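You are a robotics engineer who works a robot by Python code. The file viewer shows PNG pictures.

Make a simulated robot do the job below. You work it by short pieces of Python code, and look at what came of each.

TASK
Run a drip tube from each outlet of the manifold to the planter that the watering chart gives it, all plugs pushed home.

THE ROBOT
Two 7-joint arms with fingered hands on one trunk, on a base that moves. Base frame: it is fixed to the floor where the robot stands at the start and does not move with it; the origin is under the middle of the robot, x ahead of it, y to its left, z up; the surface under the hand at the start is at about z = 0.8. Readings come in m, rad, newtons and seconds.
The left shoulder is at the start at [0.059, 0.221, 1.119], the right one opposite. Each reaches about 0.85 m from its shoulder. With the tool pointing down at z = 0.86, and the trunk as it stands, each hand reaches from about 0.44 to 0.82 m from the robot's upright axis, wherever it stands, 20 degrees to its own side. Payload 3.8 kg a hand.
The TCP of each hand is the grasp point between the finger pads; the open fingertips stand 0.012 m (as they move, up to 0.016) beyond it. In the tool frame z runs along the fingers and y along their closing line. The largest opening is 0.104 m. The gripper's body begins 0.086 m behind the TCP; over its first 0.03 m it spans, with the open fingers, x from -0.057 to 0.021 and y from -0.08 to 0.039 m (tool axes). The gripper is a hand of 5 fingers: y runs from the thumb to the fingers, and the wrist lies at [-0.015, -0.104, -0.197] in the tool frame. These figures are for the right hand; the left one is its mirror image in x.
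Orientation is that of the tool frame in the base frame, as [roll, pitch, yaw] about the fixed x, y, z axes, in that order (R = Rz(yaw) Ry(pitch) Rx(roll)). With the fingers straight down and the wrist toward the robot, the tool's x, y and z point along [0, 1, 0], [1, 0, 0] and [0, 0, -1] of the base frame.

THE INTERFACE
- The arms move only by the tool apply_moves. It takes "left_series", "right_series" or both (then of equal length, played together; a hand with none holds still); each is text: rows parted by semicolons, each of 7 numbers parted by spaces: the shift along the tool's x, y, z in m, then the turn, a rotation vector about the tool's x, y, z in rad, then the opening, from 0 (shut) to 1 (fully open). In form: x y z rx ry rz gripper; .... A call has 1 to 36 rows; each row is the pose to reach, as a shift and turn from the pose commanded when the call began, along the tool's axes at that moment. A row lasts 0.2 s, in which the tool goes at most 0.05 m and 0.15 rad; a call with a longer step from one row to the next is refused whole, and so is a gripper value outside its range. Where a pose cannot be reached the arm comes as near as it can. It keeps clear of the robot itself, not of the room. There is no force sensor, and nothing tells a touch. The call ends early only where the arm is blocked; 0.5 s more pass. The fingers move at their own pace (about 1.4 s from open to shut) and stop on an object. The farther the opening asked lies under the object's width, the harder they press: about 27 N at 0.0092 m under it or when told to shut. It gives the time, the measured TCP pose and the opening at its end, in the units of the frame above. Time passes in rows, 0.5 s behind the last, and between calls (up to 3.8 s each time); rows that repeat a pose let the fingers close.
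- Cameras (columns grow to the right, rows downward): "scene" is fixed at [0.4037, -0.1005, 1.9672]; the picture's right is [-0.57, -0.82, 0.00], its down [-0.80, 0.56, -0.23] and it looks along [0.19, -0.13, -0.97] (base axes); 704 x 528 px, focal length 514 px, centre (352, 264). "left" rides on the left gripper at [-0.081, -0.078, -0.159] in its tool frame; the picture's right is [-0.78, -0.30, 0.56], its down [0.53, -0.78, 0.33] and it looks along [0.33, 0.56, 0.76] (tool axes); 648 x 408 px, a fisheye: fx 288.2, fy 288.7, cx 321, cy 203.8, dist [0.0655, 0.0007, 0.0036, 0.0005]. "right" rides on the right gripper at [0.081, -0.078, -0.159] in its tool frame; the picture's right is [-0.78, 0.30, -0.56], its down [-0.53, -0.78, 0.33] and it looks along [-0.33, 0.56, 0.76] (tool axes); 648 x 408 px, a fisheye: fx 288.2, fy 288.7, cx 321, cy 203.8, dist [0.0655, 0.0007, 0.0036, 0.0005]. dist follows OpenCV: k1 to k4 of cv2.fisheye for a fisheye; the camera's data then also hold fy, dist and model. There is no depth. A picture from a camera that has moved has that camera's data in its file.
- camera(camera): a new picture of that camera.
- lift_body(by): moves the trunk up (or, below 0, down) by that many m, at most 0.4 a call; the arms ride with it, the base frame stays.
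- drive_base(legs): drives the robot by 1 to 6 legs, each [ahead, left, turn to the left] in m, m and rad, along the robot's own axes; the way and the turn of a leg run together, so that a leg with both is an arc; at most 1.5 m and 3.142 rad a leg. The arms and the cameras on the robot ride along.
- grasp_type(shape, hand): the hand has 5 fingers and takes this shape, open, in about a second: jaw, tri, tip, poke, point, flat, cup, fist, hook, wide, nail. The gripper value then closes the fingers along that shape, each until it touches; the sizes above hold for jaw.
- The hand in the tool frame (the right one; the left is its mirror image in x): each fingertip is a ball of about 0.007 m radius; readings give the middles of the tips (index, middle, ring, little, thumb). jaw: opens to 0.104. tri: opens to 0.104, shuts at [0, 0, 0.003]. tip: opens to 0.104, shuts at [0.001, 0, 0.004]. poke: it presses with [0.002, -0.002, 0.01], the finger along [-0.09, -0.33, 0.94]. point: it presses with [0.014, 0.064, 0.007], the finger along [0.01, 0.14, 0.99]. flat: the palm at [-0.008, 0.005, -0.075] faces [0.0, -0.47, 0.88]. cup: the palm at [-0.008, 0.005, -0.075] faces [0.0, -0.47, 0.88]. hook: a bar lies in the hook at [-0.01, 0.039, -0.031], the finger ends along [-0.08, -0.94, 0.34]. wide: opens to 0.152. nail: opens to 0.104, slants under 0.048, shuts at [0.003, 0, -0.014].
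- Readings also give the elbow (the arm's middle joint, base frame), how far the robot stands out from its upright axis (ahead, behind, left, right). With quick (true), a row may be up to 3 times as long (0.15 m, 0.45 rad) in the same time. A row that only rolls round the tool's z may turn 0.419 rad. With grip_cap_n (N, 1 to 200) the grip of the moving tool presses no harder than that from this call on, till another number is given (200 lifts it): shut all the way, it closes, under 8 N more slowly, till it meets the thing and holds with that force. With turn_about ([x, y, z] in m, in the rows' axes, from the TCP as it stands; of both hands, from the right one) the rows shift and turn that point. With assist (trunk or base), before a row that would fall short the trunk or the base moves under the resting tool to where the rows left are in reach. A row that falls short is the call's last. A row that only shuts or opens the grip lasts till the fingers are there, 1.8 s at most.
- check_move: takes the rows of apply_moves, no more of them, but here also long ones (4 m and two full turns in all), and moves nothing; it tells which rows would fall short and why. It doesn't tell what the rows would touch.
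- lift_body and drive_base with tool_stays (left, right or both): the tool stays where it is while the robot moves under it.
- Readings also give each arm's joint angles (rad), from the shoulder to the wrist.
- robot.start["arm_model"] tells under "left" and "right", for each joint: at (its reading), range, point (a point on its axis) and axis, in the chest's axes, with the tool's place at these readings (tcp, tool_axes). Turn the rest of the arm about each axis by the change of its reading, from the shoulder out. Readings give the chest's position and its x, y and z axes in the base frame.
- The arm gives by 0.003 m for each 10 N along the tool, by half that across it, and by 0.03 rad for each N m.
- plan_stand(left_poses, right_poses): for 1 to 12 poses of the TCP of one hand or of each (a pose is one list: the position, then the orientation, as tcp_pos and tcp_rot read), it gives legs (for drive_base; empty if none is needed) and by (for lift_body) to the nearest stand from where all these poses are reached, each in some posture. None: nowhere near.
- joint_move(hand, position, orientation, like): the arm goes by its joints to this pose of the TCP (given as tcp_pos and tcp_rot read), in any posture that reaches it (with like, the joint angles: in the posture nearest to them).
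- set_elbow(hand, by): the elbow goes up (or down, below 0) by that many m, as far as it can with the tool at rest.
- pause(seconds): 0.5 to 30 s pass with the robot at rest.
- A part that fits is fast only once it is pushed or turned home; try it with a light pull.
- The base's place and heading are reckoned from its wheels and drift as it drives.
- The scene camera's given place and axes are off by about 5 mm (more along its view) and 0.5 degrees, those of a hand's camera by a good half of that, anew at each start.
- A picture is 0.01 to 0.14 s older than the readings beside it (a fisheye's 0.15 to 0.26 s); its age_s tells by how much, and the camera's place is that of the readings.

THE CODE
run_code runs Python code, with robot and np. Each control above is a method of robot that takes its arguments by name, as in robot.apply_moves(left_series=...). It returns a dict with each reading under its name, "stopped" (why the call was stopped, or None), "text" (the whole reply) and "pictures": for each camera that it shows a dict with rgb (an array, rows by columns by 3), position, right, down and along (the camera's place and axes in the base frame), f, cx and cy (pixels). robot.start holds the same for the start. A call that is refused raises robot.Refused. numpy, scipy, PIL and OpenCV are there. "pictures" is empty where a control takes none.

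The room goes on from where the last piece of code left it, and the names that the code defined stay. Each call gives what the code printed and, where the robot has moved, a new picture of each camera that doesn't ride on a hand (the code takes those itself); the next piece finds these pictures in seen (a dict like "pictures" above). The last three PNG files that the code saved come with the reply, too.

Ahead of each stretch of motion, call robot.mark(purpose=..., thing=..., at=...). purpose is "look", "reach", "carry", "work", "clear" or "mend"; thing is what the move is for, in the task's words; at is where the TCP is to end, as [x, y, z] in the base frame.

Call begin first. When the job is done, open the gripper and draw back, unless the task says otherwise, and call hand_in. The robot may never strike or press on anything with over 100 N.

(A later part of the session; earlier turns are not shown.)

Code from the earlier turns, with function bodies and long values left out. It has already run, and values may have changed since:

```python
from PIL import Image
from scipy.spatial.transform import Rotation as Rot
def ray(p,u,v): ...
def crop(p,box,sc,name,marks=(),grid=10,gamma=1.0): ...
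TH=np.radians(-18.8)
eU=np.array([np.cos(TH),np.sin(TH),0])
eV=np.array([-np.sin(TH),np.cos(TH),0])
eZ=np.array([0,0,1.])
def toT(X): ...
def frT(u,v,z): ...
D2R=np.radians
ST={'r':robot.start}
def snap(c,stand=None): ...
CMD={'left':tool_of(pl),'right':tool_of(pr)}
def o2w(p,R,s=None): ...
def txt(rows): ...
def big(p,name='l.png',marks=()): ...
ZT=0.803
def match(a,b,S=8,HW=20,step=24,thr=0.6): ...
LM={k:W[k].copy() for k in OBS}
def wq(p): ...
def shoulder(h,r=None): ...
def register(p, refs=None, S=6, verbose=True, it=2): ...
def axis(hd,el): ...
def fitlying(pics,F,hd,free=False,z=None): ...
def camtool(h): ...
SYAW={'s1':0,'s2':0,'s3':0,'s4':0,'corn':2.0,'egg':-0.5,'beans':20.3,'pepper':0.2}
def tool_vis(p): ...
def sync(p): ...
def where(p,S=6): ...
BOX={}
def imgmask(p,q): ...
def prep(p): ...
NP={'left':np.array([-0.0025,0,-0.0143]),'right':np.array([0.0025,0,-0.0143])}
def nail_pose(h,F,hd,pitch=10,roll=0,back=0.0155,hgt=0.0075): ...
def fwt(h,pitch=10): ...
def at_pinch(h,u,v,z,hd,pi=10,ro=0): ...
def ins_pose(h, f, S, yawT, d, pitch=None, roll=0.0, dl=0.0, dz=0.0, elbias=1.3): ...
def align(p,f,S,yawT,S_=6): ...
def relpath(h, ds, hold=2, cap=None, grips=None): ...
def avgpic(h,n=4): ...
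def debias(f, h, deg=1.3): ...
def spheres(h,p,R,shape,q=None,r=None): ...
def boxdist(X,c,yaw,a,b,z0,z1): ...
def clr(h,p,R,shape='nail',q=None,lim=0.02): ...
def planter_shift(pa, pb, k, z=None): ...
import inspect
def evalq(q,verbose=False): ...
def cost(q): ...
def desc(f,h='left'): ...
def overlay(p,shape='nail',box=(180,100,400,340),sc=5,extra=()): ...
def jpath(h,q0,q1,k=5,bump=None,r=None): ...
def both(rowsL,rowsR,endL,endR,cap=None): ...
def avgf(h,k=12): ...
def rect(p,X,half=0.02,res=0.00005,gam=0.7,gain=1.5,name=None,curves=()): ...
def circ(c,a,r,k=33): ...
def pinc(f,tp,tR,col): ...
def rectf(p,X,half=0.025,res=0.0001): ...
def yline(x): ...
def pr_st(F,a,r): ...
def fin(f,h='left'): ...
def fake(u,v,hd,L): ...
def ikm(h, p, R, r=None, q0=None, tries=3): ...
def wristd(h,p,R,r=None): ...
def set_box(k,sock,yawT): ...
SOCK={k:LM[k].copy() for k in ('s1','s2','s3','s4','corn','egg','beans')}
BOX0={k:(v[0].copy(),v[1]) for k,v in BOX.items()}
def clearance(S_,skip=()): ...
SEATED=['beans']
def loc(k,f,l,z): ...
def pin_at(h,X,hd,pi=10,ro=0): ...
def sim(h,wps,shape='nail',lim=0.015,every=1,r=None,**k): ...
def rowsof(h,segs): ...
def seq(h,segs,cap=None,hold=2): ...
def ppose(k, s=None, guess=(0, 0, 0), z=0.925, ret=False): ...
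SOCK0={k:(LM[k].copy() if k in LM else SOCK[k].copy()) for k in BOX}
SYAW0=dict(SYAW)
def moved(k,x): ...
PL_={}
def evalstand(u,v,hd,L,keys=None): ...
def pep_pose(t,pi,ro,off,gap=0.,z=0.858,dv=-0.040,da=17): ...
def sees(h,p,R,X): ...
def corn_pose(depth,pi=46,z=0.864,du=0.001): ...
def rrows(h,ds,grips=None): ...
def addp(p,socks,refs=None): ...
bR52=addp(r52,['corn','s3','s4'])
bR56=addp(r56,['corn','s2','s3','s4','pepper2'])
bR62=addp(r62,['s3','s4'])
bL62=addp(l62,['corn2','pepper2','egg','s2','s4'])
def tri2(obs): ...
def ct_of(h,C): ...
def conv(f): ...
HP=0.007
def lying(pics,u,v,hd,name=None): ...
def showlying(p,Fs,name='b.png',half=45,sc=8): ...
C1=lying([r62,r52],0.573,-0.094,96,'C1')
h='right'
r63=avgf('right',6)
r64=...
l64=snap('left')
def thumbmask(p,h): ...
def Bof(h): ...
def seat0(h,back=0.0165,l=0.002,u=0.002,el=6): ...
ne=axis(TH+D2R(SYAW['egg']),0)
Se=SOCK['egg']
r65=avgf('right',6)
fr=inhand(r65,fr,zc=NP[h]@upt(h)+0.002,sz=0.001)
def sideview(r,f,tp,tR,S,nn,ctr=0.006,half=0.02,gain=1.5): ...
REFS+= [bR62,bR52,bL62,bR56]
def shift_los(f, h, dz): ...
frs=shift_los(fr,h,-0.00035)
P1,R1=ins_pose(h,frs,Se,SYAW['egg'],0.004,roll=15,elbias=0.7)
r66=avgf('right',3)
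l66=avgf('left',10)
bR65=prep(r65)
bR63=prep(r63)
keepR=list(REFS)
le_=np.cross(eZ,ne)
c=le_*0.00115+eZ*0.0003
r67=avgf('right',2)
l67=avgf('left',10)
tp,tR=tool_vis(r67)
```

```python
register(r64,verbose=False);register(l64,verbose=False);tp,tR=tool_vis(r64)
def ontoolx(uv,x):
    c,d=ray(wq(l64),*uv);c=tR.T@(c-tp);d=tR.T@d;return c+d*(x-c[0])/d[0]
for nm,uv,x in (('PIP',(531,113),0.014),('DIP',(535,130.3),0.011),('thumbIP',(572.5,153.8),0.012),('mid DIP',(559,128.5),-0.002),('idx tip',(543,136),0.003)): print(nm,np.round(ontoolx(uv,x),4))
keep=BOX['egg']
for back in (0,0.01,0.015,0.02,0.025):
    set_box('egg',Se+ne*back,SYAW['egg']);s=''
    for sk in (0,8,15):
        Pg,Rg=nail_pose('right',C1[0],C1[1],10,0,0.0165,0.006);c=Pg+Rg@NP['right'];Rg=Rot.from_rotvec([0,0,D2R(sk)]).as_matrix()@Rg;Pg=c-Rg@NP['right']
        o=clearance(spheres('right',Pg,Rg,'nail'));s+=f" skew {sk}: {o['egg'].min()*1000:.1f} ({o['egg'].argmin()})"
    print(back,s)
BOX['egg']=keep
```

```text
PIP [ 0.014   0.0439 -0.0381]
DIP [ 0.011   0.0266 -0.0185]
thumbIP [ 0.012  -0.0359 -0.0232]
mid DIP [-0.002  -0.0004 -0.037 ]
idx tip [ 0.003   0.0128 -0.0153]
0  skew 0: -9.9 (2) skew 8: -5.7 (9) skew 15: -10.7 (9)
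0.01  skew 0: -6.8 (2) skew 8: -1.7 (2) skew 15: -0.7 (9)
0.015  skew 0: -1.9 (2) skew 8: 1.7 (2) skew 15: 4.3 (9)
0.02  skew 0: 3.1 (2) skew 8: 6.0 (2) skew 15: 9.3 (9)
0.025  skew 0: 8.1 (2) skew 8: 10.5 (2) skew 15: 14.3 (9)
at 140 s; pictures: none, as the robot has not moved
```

```python
c=-le_*0.0004-eZ*0.0004
robot.mark(purpose='work',thing='push the plug home in the eggplant planter and ease the planter 2 cm back',at=[float(x) for x in CMD['right'][0]+ne*0.029])
r68=relpath(h,[c+ne*x for x in (0.002,0.0045,0.007,0.010,0.014,0.018,0.022,0.026,0.029)],hold=2)
r68=avgf('right',2);e=align(r68,frs,Se,SYAW['egg']);l68=avgf('left',10);register(l68);x=ppose('egg',guess=(0.02,0,0));print(ST['r']['right_fingertips'])
Se2=Se+eU*x[0]/1000+eV*x[1]/1000;tp,tR=tool_vis(r68);sideview(l68,frs,tp,tR,Se2,ne,0.012,0.025,1.4)
```

```text
pic 117 rows 11 t 141.8 stopped None gap 0.0074 tips [0.003, 0.0108, -0.0137] [0.001, -0.0119, -0.0163] []
  q [0.969, 0.326, -0.86, 1.44, 0.433, -1.951, 2.073] elbowT [ 0.3016 -0.2507  1.0052]
reg 118 n 78 dp [ 1.19  1.05 -0.13 -0.63  0.26 -0.63] sd [0.52 0.41 0.31 1.49 1.32 1.28]
  pin end (fwd,left,up) mm [32.33  1.03  0.66] yaw -0.3 el 0.6 | hand off cmd [-3.68  0.36  0.79] [ 1.6  0.9 -2. ]
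reg 119 n 901 dp [1.07 0.59 1.5  0.25 0.38 0.35] sd [0.12 0.19 0.16 0.48 0.33 0.24]
  egg: shift u 18.2 v 0.4 mm (|18.2|) turn 0.2 cost 0.75
[[0.003, 0.0108, -0.0137], [-0.0088, -0.0016, -0.0586], [-0.0243, -0.0037, -0.066], [-0.0372, -0.0061, -0.0713], [0.001, -0.0119, -0.0163]]
at 142 s; pictures: scene, b.png
```

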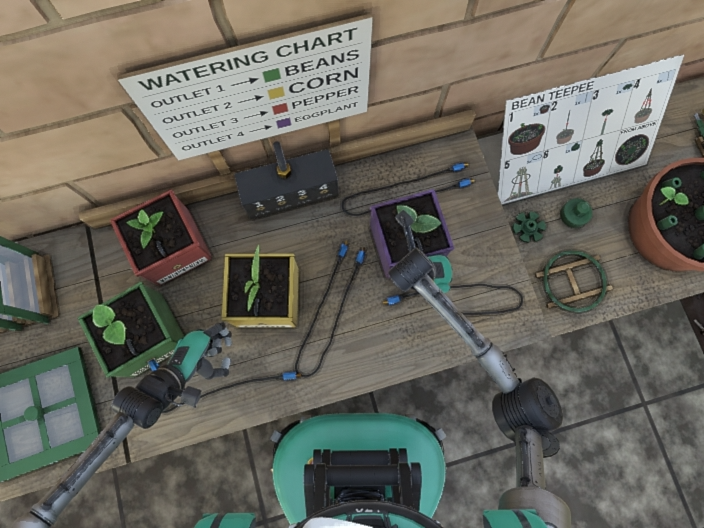

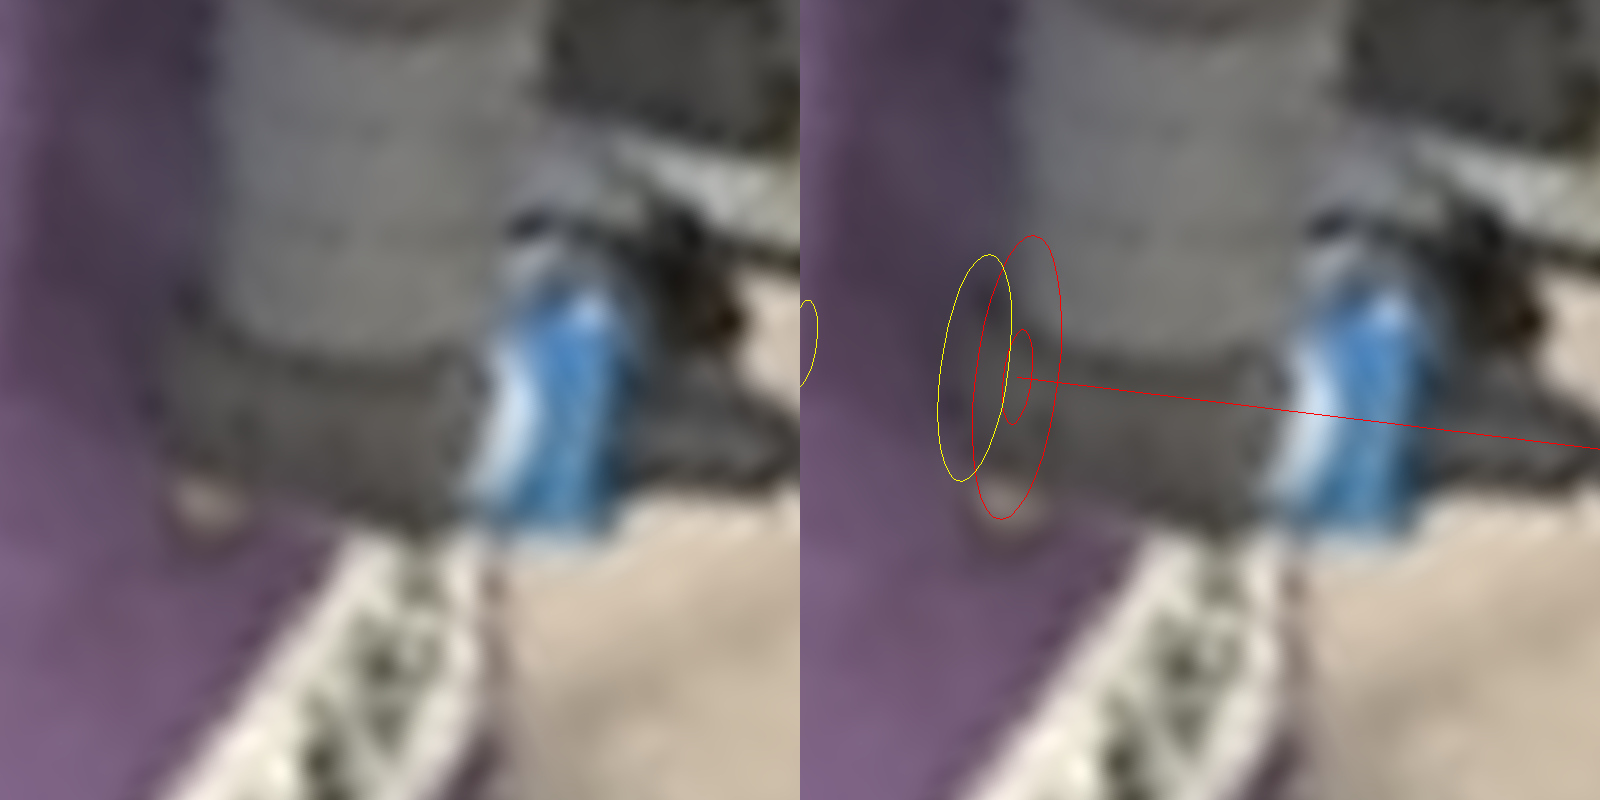

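```python
robot.mark(purpose='work',thing='light pull on the plug in the eggplant planter',at=[float(x) for x in CMD['right'][0]-ne*0.008])
r69=relpath(h,[-ne*x for x in (0.0035,0.0065,0.0085)],hold=2)
r69=avgf('right',2);e=align(r69,frs,Se,SYAW['egg']);l69=avgf('left',10);register(l69);x=ppose('egg',guess=(0.02,0,0));print(ST['r']['right_fingertips'])
Se2=Se+eU*x[0]/1000+eV*x[1]/1000;tp,tR=tool_vis(r69);sideview(l69,frs,tp,tR,Se2,ne,0.012,0.025,1.4)
```

```text
pic 121 rows 5 t 143.0 stopped None gap 0.007 tips [0.0035, 0.0087, -0.0145] [0.0044, -0.0129, -0.0156] []
  q [0.955, 0.34, -0.855, 1.471, 0.433, -1.958, 2.077] elbowT [ 0.2965 -0.2578  1.001 ]
reg 122 n 77 dp [ 1.03  1.54 -0.74 -1.92  0.14 -0.44] sd [0.54 0.45 0.39 1.86 1.48 1.36]
  pin end (fwd,left,up) mm [29.48  0.78  0.91] yaw -0.1 el 0.8 | hand off cmd [1.99 0.06 0.98] [ 3.8 -1.3  0.8]
reg 123 n 926 dp [ 0.94 -0.29  2.17 -1.73  0.97 -0.29] sd [0.12 0.19 0.16 0.48 0.33 0.23]
  egg: shift u 18.2 v 0.4 mm (|18.2|) turn 0.2 cost 0.73
[[0.0035, 0.0087, -0.0145], [-0.0088, -0.0016, -0.0586], [-0.0243, -0.0037, -0.066], [-0.0372, -0.0061, -0.0713], [0.0044, -0.0129, -0.0156]]
at 143 s; pictures: scene, b.png
```

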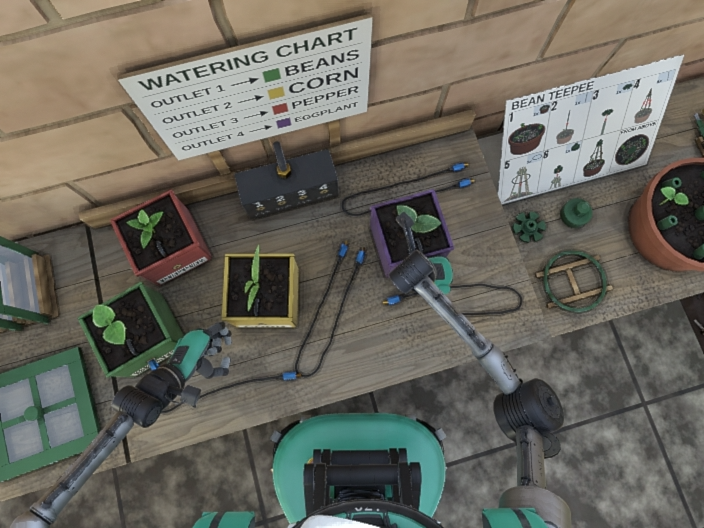

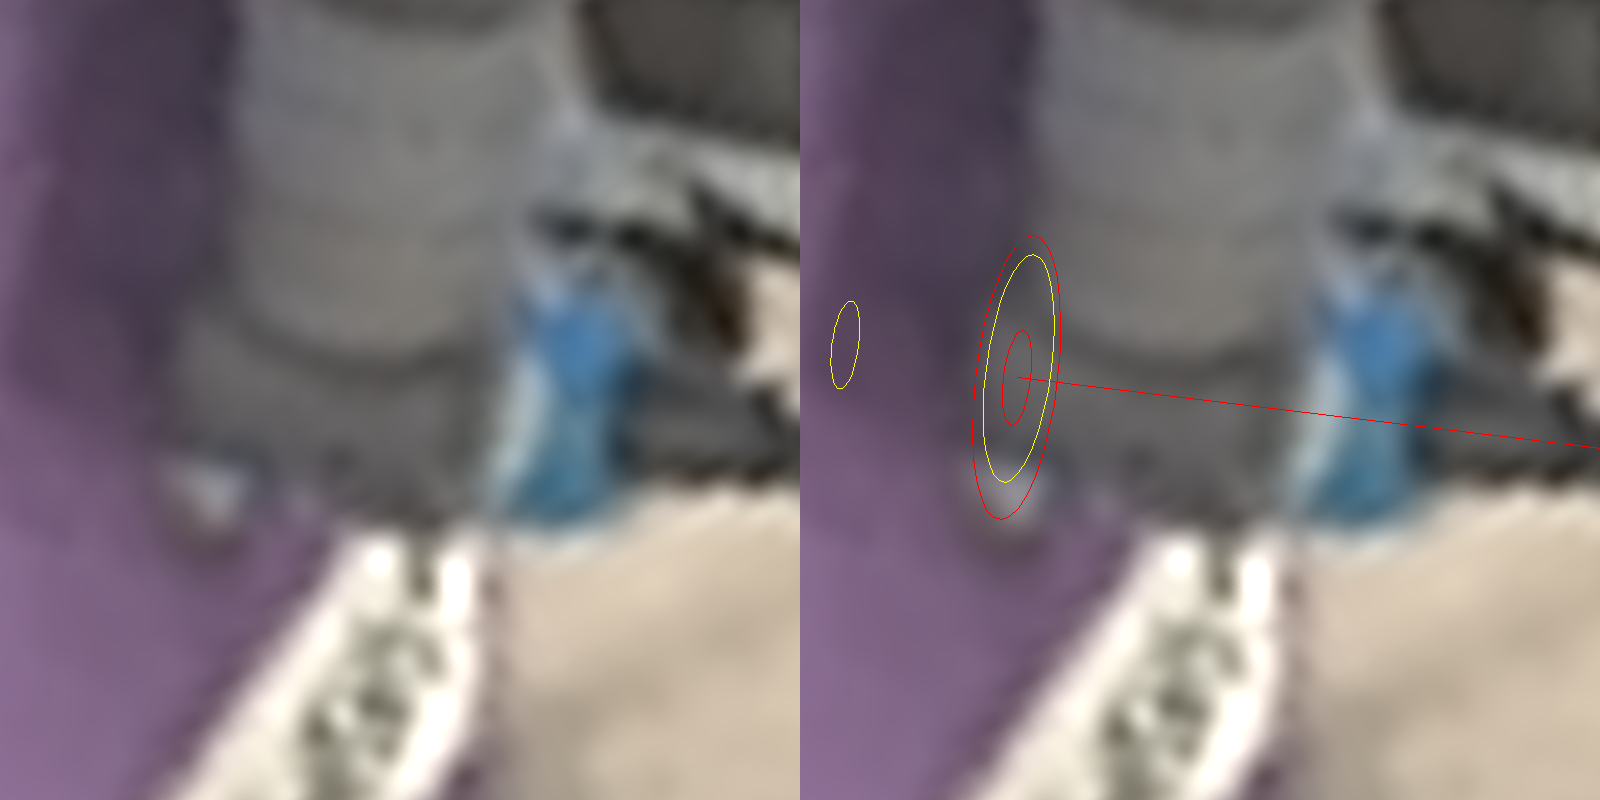

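```python
robot.mark(purpose='work',thing='ease the eggplant planter back to free the other plug of its tube',at=[float(x) for x in CMD['right'][0]+ne*0.024])
r70=relpath(h,[ne*x for x in (0.005,0.010,0.015,0.020,0.024,0.024,0.0205)],hold=1)
x=ppose('egg',guess=(0.033,0,0))
SOCK0['egg']=LM['egg'].copy()
for k,k2 in (('egg','egg'),('corn','corn'),('beans','beans')):
    nn=axis(TH+D2R(SYAW0[k]),0);c=LM[k2]+nn*0.068;c[2]=ZT;BOX0[k]=(c,TH+D2R(SYAW0[k]));SOCK0[k]=LM[k2].copy()
moved('egg',x);SEATED.append('egg')
for sk,pi in ((0,10),(-4,9),(-7,8)):
    Pg,Rg=nail_pose('right',C1[0],C1[1],pi,0,0.0160,0.006);c=Pg+Rg@NP['right'];Rg=Rot.from_rotvec([0,0,D2R(sk)]).as_matrix()@Rg;Pg=c-Rg@NP['right'];print(sk,pi,clr('right',Pg,Rg,'nail'))
```

```text
pic 125 rows 8 t 144.7 stopped None gap 0.0071 tips [0.0035, 0.0087, -0.0145] [0.0032, -0.0128, -0.0162] []
  q [1.007, 0.304, -0.878, 1.37, 0.442, -1.922, 2.063] elbowT [ 0.3097 -0.2479  1.0089]
  egg: shift u 33.8 v -0.4 mm (|33.8|) turn 0.3 cost 0.81
  socket egg [ 0.6487 -0.1765  0.8644] -0.2
0 10 {'egg': (16.6, 2), 'table': (-3.4, 3), 'plug_egg': (-3.7, 13)}
-4 9 {'egg': (16.4, 2), 'table': (-3.4, 3), 'plug_egg': (-0.9, 13)}
-7 8 {'egg': (16.4, 2), 'table': (-3.4, 3), 'plug_egg': (1.6, 13)}
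at 145 s; pictures: scene
```

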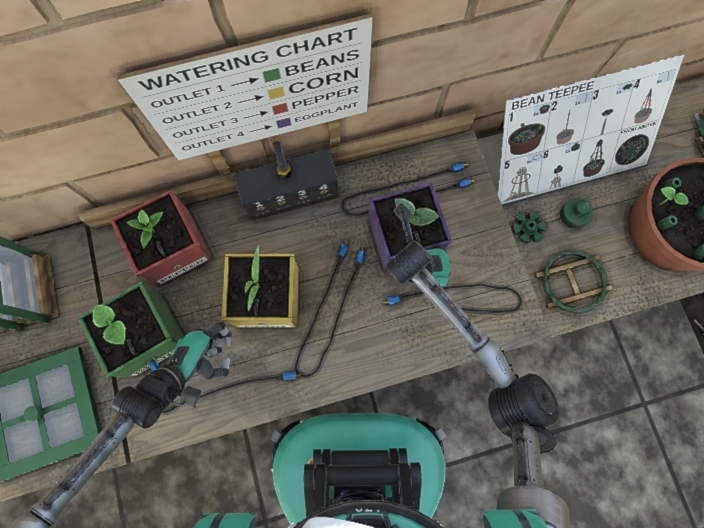

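```python
r70=snap('right');where(r70);sync(r70)
w1=[pin_at(h,loc('egg',-0.027,0.0,0.870),0,5,15)+(0.28,),pin_at(h,loc('egg',-0.045,0.008,0.898),8,6,13)+(0.28,)]
Pg,Rg=nail_pose('right',C1[0],C1[1]-D2R(3),9,0,0.0160,0.006);a1=axis(C1[1],0)
w2=[at_pinch(h,0.58,-0.125,0.90,45,8,7)+(0.26,),(Pg+a1*0.016+eZ*0.05,Rg,0.23),(Pg+a1*0.008+eZ*0.018,Rg,0.22)]
rows,end=rowsof(h,[(w1,dict(vmax=0.016)),(w2,dict(vmax=0.03))]);print(len(rows),robot.check_move(right_series=txt(rows))['text'].split('\n')[0])
sim(h,w1+w2,'nail',lim=0.012,vmax=0.02,every=2)
```

```text
reg 127 n 91 dp [ 0.73  0.64 -0.53 -0.91  0.61 -0.85] sd [0.49 0.45 0.4  1.81 1.37 1.32]
  seen tcpT [ 0.6314 -0.173   0.8501] off cmd (T,mm) [-1.1  -0.26  1.25] mrad(tool) [1.8 1.8 1. ]
20 every row is in reach
rows 19 every row is in reach
0 [ 0.624 -0.177  0.868] [ 0.99  0.34 -0.88  1.44  0.46 -1.93  2.02] 0.0 {'egg': (6.8, 5), 'plug_egg': (2.9, 0)}
2 [ 0.608 -0.172  0.893] [ 0.99  0.4  -0.89  1.59  0.48 -1.97  1.96] 0.0 {'plug_egg': (11.0, 0)}
4 [ 0.597 -0.16   0.899] [ 0.98  0.46 -0.92  1.72  0.49 -1.93  1.86] 0.0 {}
6 [ 0.587 -0.142  0.9  ] [ 0.96  0.52 -0.96  1.83  0.49 -1.84  1.72] 0.0 {}
8 [ 0.58  -0.125  0.9  ] [ 0.96  0.58 -1.    1.92  0.5  -1.72  1.55] 0.0 {}
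10 [ 0.577 -0.113  0.895] [ 0.94  0.65 -1.02  1.98  0.53 -1.55  1.37] 0.0 {}
12 [ 0.574 -0.102  0.883] [ 0.92  0.71 -1.05  1.99  0.58 -1.36  1.17] 0.0 {}
14 [ 0.572 -0.096  0.868] [ 0.9   0.76 -1.07  1.97  0.65 -1.17  0.95] 0.0 {}
16 [ 0.572 -0.096  0.85 ] [ 0.89  0.78 -1.09  1.93  0.7  -1.05  0.81] 0.0 {}
18 [ 0.573 -0.103  0.826] [ 0.86  0.78 -1.11  1.89  0.68 -0.99  0.79] 0.0 {'plug_egg': (9.7, 13)}
at 145 s; pictures: scene
```

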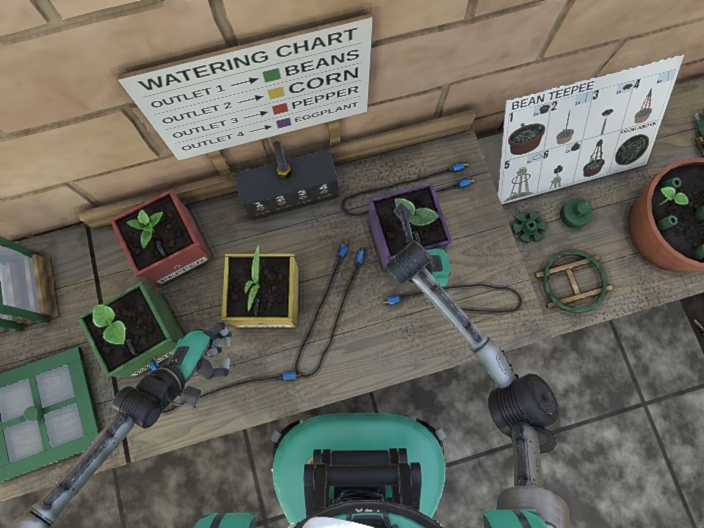

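```python
robot.mark(purpose='clear',thing='plug seated in the eggplant planter',at=[float(x) for x in w1[-1][0]])
r71=seq(h,[0.28,(w1,dict(vmax=0.017))],hold=0)
l71=avgf('left',8);register(l71,verbose=False);sideview(l71,None,None,None,SOCK['egg'],ne,0.014,0.028,1.3)
C1=lying([l71],0.5727,-0.095,96,'C1 l')
Pg,Rg=nail_pose('right',C1[0],C1[1]-D2R(3),9,0,0.0160,0.006);a1=axis(C1[1],0)
w2=[at_pinch(h,0.58,-0.125,0.90,45,8,7)+(0.26,),(Pg+a1*0.016+eZ*0.05,Rg,0.23),(Pg+a1*0.008+eZ*0.018,Rg,0.22)]
robot.mark(purpose='reach',thing='plug of the eggplant tube, for outlet 4',at=[float(x) for x in Pg])
r72=seq(h,[(w2,dict(vmax=0.03))],hold=2);r72=avgf('right',4);r72['read']=ST['r'];where(r72)
C1=lying([r72],*toT(C1[0])[:2],np.degrees(C1[1]-TH),'C1 r');showlying(r72,[C1],'c.png',half=60,sc=7);l72=snap('left');crop(l72,(450,40,600,170),7,'d.png',grid=20)
```

```text
pic 128 rows 5 t 146.9 stopped None gap 0.03 tips [0.002, 0.0224, -0.0149] [0.0022, -0.0209, -0.0149] []
  q [0.986, 0.412, -0.887, 1.627, 0.469, -1.976, 1.932] elbowT [ 0.2917 -0.2726  1.0134]
  plug C1 l [ 0.5715 -0.0967  0.8086] 117.4
pic 130 rows 21 t 151.3 stopped None gap 0.0234 tips [0.0023, 0.0188, -0.0142] [0.0018, -0.0192, -0.0148] []
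  q [0.913, 0.777, -1.1, 1.756, 1.07, -0.895, 0.202] elbowT [ 0.2187 -0.3462  1.0252]
reg 131 n 757 dp [-1.19 -0.51  0.84 -0.35 -1.7  -2.27] sd [0.11 0.14 0.08 0.53 0.42 0.4 ]
  seen tcpT [ 0.5759 -0.1036  0.8115] off cmd (T,mm) [1.32 0.76 0.41] mrad(tool) [ 3.1  0.1 -3.9]
  plug C1 r [ 0.5795 -0.0938  0.8086] 93.7
at 151 s; pictures: scene, b.png, c.png, d.png
```

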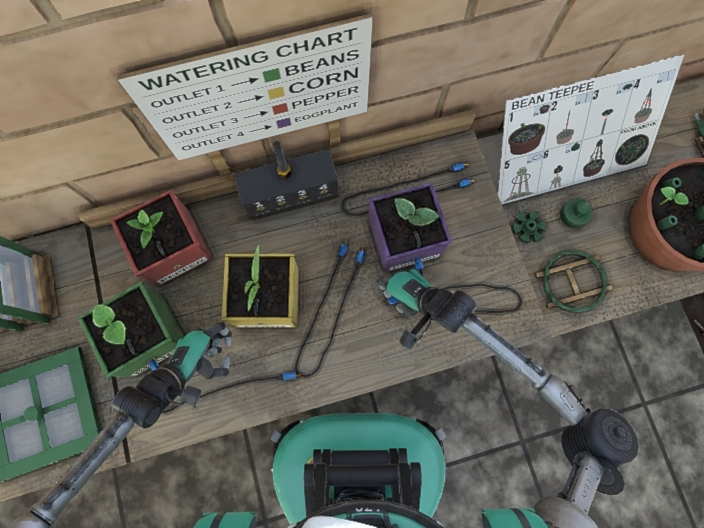

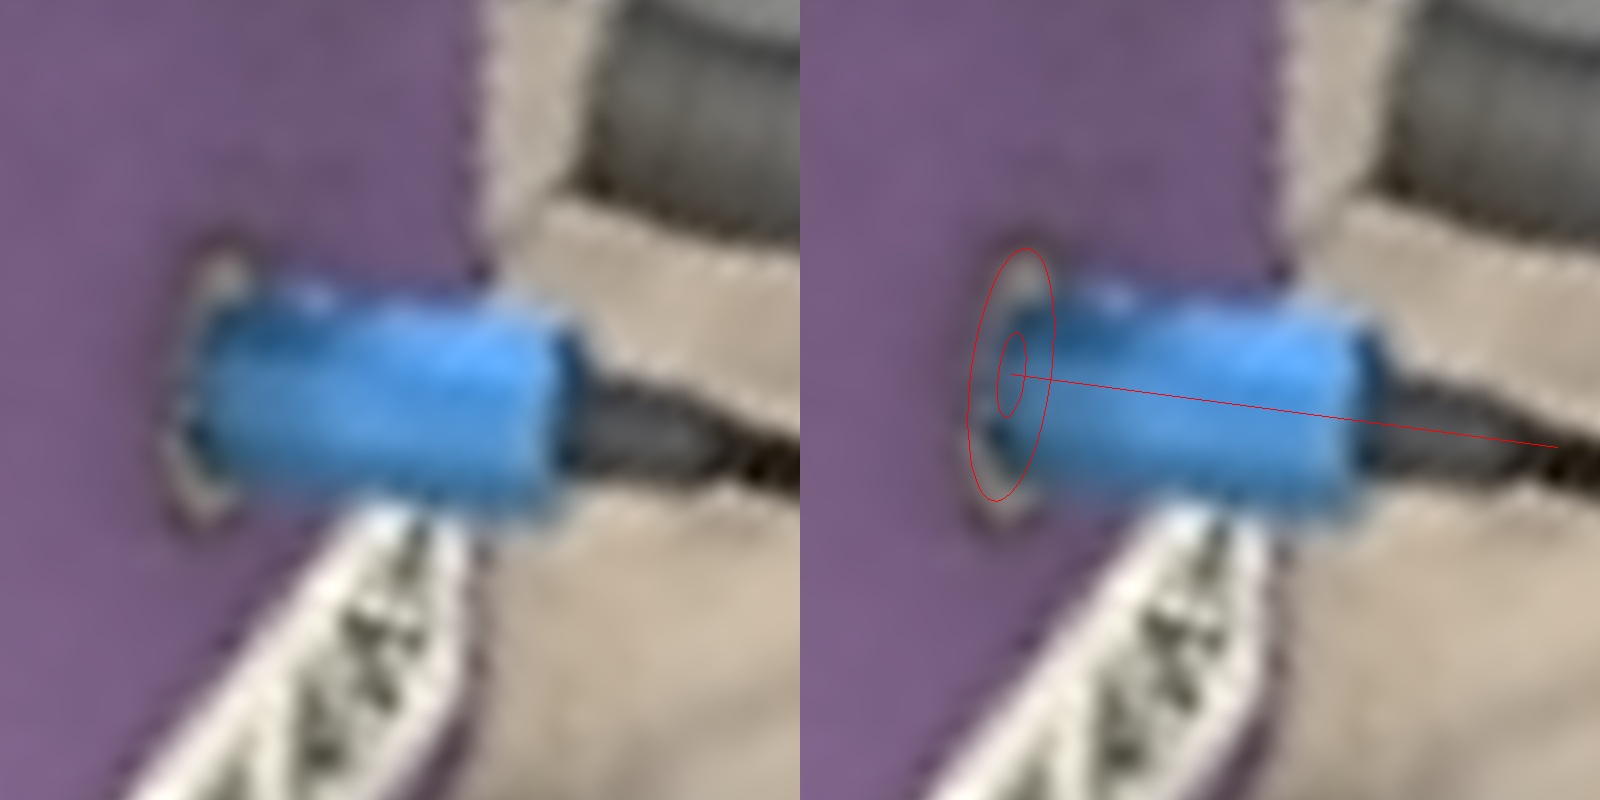

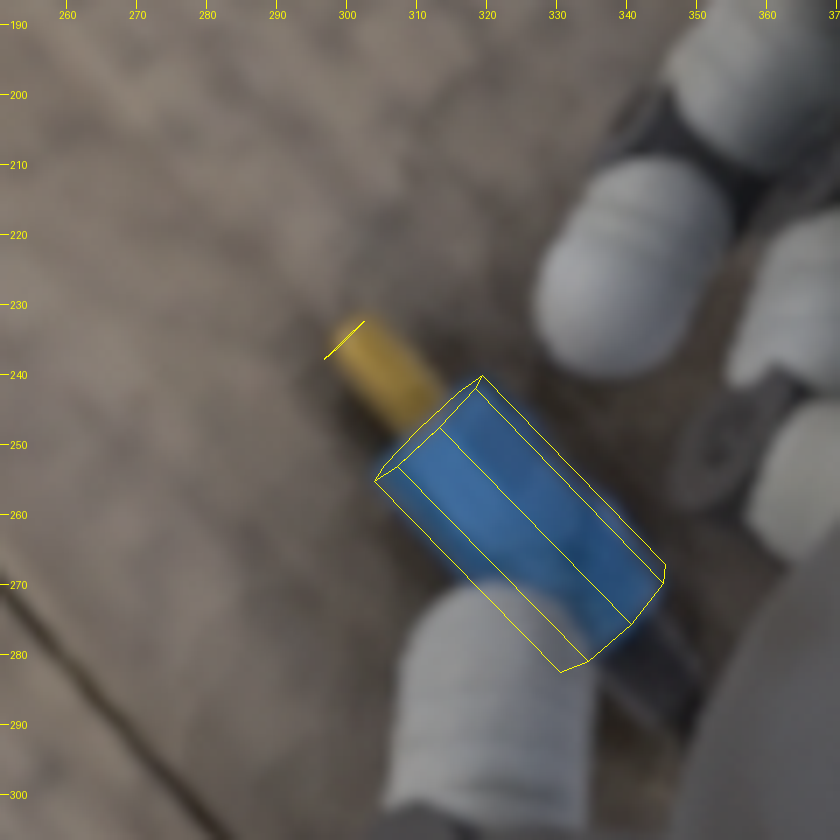

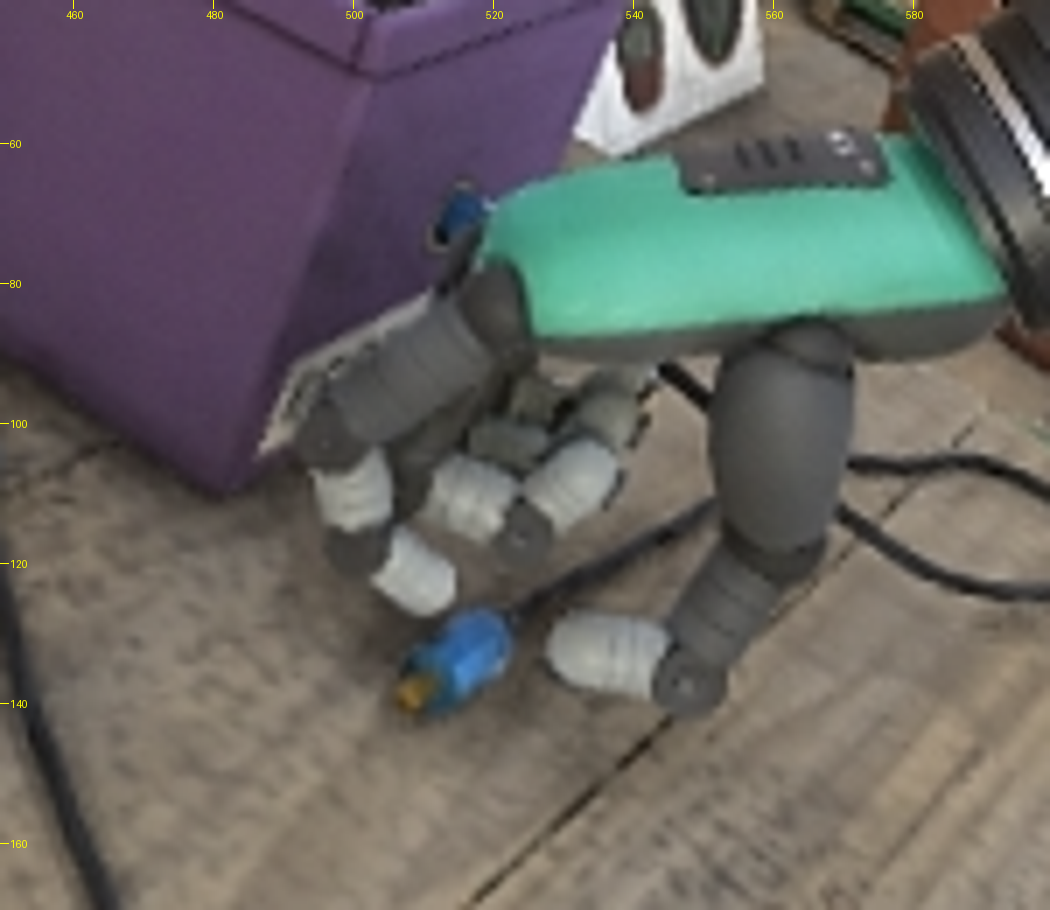

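```python
l72=avgf('left',6);register(l72);register(l64,verbose=False)
for pics in ([l72],[r72],[l72,r72]):
    F,hd2,_=fitlying(pics,C1[0],C1[1],z=ZT+HP);print(toT(F),np.degrees(hd2-TH))
F,hd2,_=fitlying([l72,r72],C1[0],C1[1]);print('free z',toT(F),np.degrees(hd2-TH))
Cold=(frT(0.5727,-0.0951,ZT+HP),TH+D2R(96.5))
ims=[showlying(p,[c],None,half=20,sc=12) for p,c in ((l64,Cold),(l71,Cold),(l72,C1))]
o=Image.new('RGB',(1440,480))
for i,im in enumerate(ims): o.paste(im,(480*i,0))
o.save('b.png')
```

```text
reg 133 n 904 dp [ 1.26  0.23  0.43 -1.83  0.7   0.9 ] sd [0.11 0.19 0.15 0.5  0.33 0.23]
[ 0.5804 -0.0942  0.8086] 90.94459337385497
[ 0.5795 -0.0938  0.8086] 93.65088523312151
[ 0.5797 -0.0938  0.8086] 92.93211454536542
free z [ 0.5799 -0.0939  0.8082] 92.99989457277711
at 151 s; pictures: b.png
```

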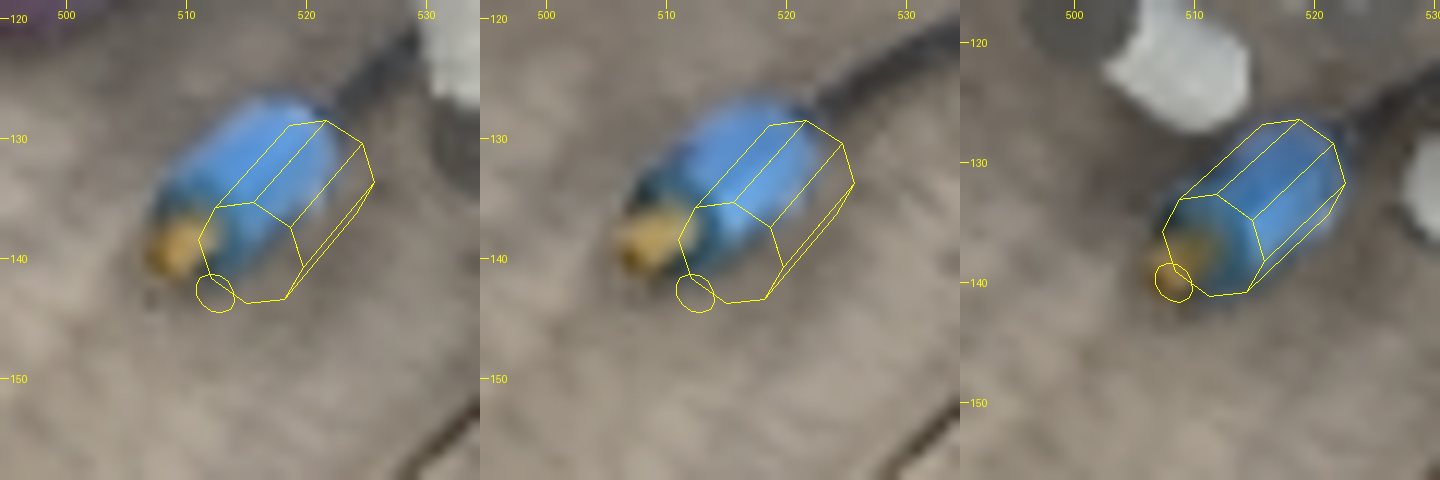

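```python
C1=(frT(0.5797,-0.0938,ZT+HP),TH+D2R(93));a1=axis(C1[1],0);sync(r72)
Pg,Rg=nail_pose('right',C1[0],C1[1],9,0,0.0152,0.0058);c=Pg+Rg@NP[h];Rg=Rot.from_rotvec([0,0,D2R(-3)]).as_matrix()@Rg;Pg=c-Rg@NP[h]
print(clr(h,Pg,Rg,'nail'))
r73=seq(h,[([(Pg+a1*0.004+eZ*0.015,Rg,0.22)],dict(n=4)),([(Pg,Rg,0.22)],dict(n=3,ease=False))],hold=2);where(r73)
tp,tR=tool_vis(r73);F,hd=lying([r73],0.5797,-0.0938,93,'C1');d=tp+tR@NP[h]-F;print('pinch rel. plug front (along, left, up)',np.round([d@a1*1000,d@np.cross(eZ,a1)*1000,d[2]*1000],1));showlying(r73,[(F,hd)],'c.png',half=60,sc=7)
```

```text
{'egg': (10.4, 2), 'table': (-3.6, 3), 'plug_egg': (-3.1, 13)}
pic 134 rows 9 t 153.1 stopped None gap 0.0235 tips [0.0023, 0.0188, -0.0142] [0.0018, -0.0192, -0.0148] []
  q [0.789, 0.737, -1.058, 1.838, 0.595, -0.995, 0.822] elbowT [ 0.2062 -0.3358  1.0006]
reg 134 n 541 dp [-0.89 -0.04 -0.74  2.52  0.3  -0.38] sd [0.18 0.15 0.12 0.56 0.93 0.6 ]
  seen tcpT [ 0.58   -0.1088  0.7939] off cmd (T,mm) [-0.5   0.43  1.  ] mrad(tool) [-4.5  3.   5. ]
  plug C1 [ 0.5802 -0.0939  0.8086] 89.7
pinch rel. plug front (along, left, up) [-14.7   1.   -0.2]
at 153 s; pictures: scene, c.png
```

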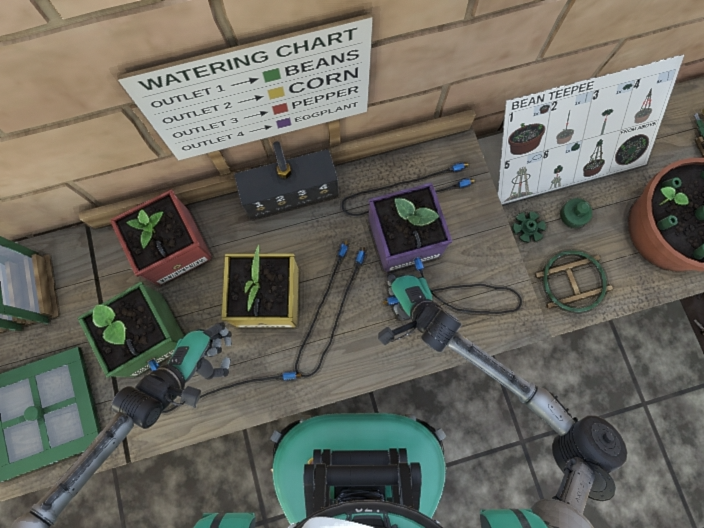

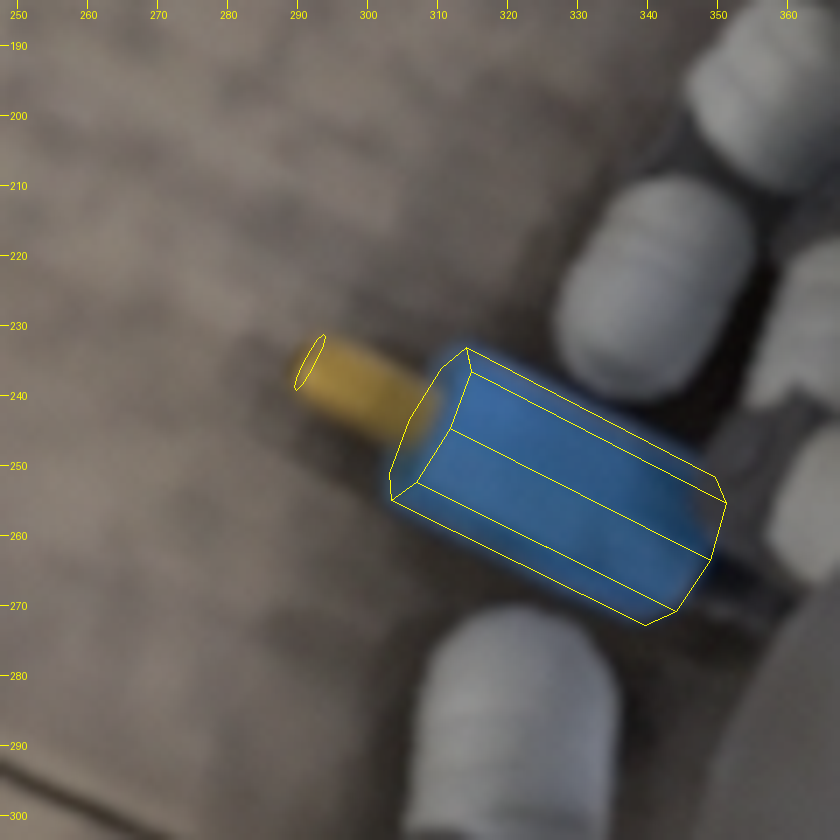

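```python
r74=seq(h,[0.0],cap=5,hold=0)
for ro in (10,20,30): PL_[f's4R{ro}']=('right',)+pin_at('right',SOCK['s4']-eU*0.010-eZ*0.001,0,5,ro)
PL_['lane']=('right',)+at_pinch('right',0.68,-0.02,0.92,55,7,8);PL_['Lwait']=('left',)+o2w(*CMD['left'])
for st in [(0.115,0.10,-15,0.05),(0.15,0.10,15,0.05),(0.15,0.05,15,0.05),(0.18,0.10,5,0.05),(0.15,0.0,20,0.05),(0.17,0.05,10,0.05),(0.19,0.10,0,0.05),(0.14,0.05,25,0.05)]: evalstand(*st,keys=['s4R10','s4R20','s4R30','lane','Lwait']);print('     ',np.round(shoulder('right',fake(*st)),3))
for ro in (10,20,30): print(ro,clr('right',*PL_[f's4R{ro}'][1:],'nail0',lim=0.03))
```

```text
pic 135 rows 1 t 154.0 stopped None gap 0.0112 tips [0.0041, 0.011, -0.0134] [0.0015, -0.015, -0.0157] []
  q [0.789, 0.737, -1.056, 1.84, 0.593, -0.995, 0.824] elbowT [ 0.2062 -0.3358  1.0006]
(0.115, 0.1, -15, 0.05) [0.22 0.3  1.17] s4R10:far s4R20:far s4R30:far lane:0.64/6 Lwait:0.21/4
      [ 0.101 -0.125  1.172]
(0.15, 0.1, 15, 0.05) [0.14 0.33 1.17] s4R10:0.50/6 s4R20:0.56/6 s4R30:0.59/6 lane:0.41/4 Lwait:0.47/4
      [ 0.25  -0.102  1.172]
(0.15, 0.05, 15, 0.05) [0.14 0.28 1.17] s4R10:0.48/6 s4R20:0.55/6 s4R30:0.58/6 lane:0.48/4 Lwait:0.52/4
      [ 0.25  -0.152  1.172]
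(0.18, 0.1, 5, 0.05) [0.21 0.32 1.17] s4R10:0.49/6 s4R20:0.55/6 s4R30:0.59/6 lane:0.45/4 Lwait:0.22/4
      [ 0.244 -0.116  1.172]
(0.15, 0.0, 20, 0.05) [0.12 0.22 1.17] s4R10:0.46/6 s4R20:0.54/6 s4R30:0.58/6 lane:0.49/4 Lwait:0.68/4
      [ 0.267 -0.192  1.172]
(0.17, 0.05, 10, 0.05) [0.18 0.28 1.17] s4R10:0.47/6 s4R20:0.54/6 s4R30:0.58/6 lane:0.48/4 Lwait:0.38/4
      [ 0.252 -0.16   1.172]
(0.19, 0.1, 0, 0.05) [0.23 0.32 1.17] s4R10:0.35/2 s4R20:0.51/2 s4R30:0.59/6 lane:0.49/4 Lwait:0.11/4
      [ 0.235 -0.121  1.172]
(0.14, 0.05, 25, 0.05) [0.09 0.27 1.17] s4R10:0.48/6 s4R20:0.55/6 s4R30:0.58/6 lane:0.36/4 Lwait:0.72/4
      [ 0.274 -0.131  1.172]
10 {'manifold': (-2.9, 5), 'wall': (0.7, 20)}
20 {'manifold': (-2.6, 5), 'wall': (0.7, 20)}
30 {'manifold': (-0.4, 5), 'wall': (0.7, 20)}
at 154 s; pictures: scene
```

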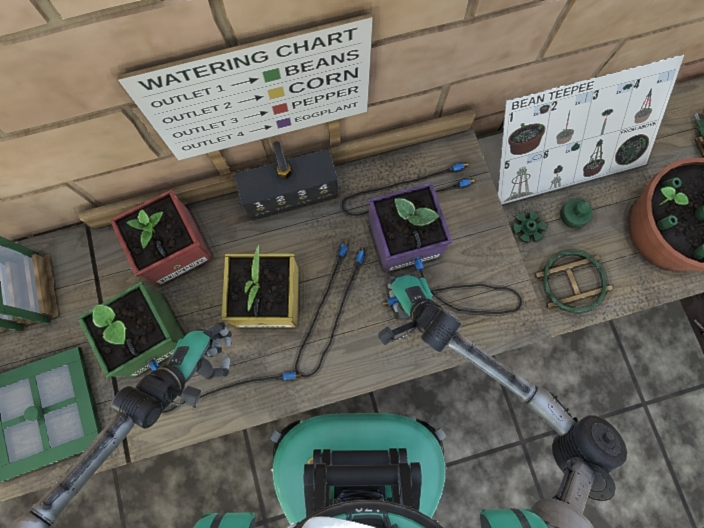

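```python
names='snap avgf big crop cmp rect rectf sideview circ pinc overlay wq register where sync tool_vis tool_of camtool prep addp BA ringfind tri2 lying showlying inhand seat0 fitplug fin desc showfit shift_los align ins_pose nail_pose at_pinch pin_at loc Bof ppose moved set_box seq rowsof rrows both relpath rel mv play sim jpath ik ikm fake evalstand wristd shoulder sees clr clearance spheres leg_to frT toT'.split()
s=snap('scene');big(s,'s.png');pl=snap('left');big(pl,'l.png');pr=snap('right');big(pr,'r.png');print(s['id'],pl['id'],pr['id'])
```

```text
136 137 138
at 154 s; pictures: s.png, l.png, r.png
```

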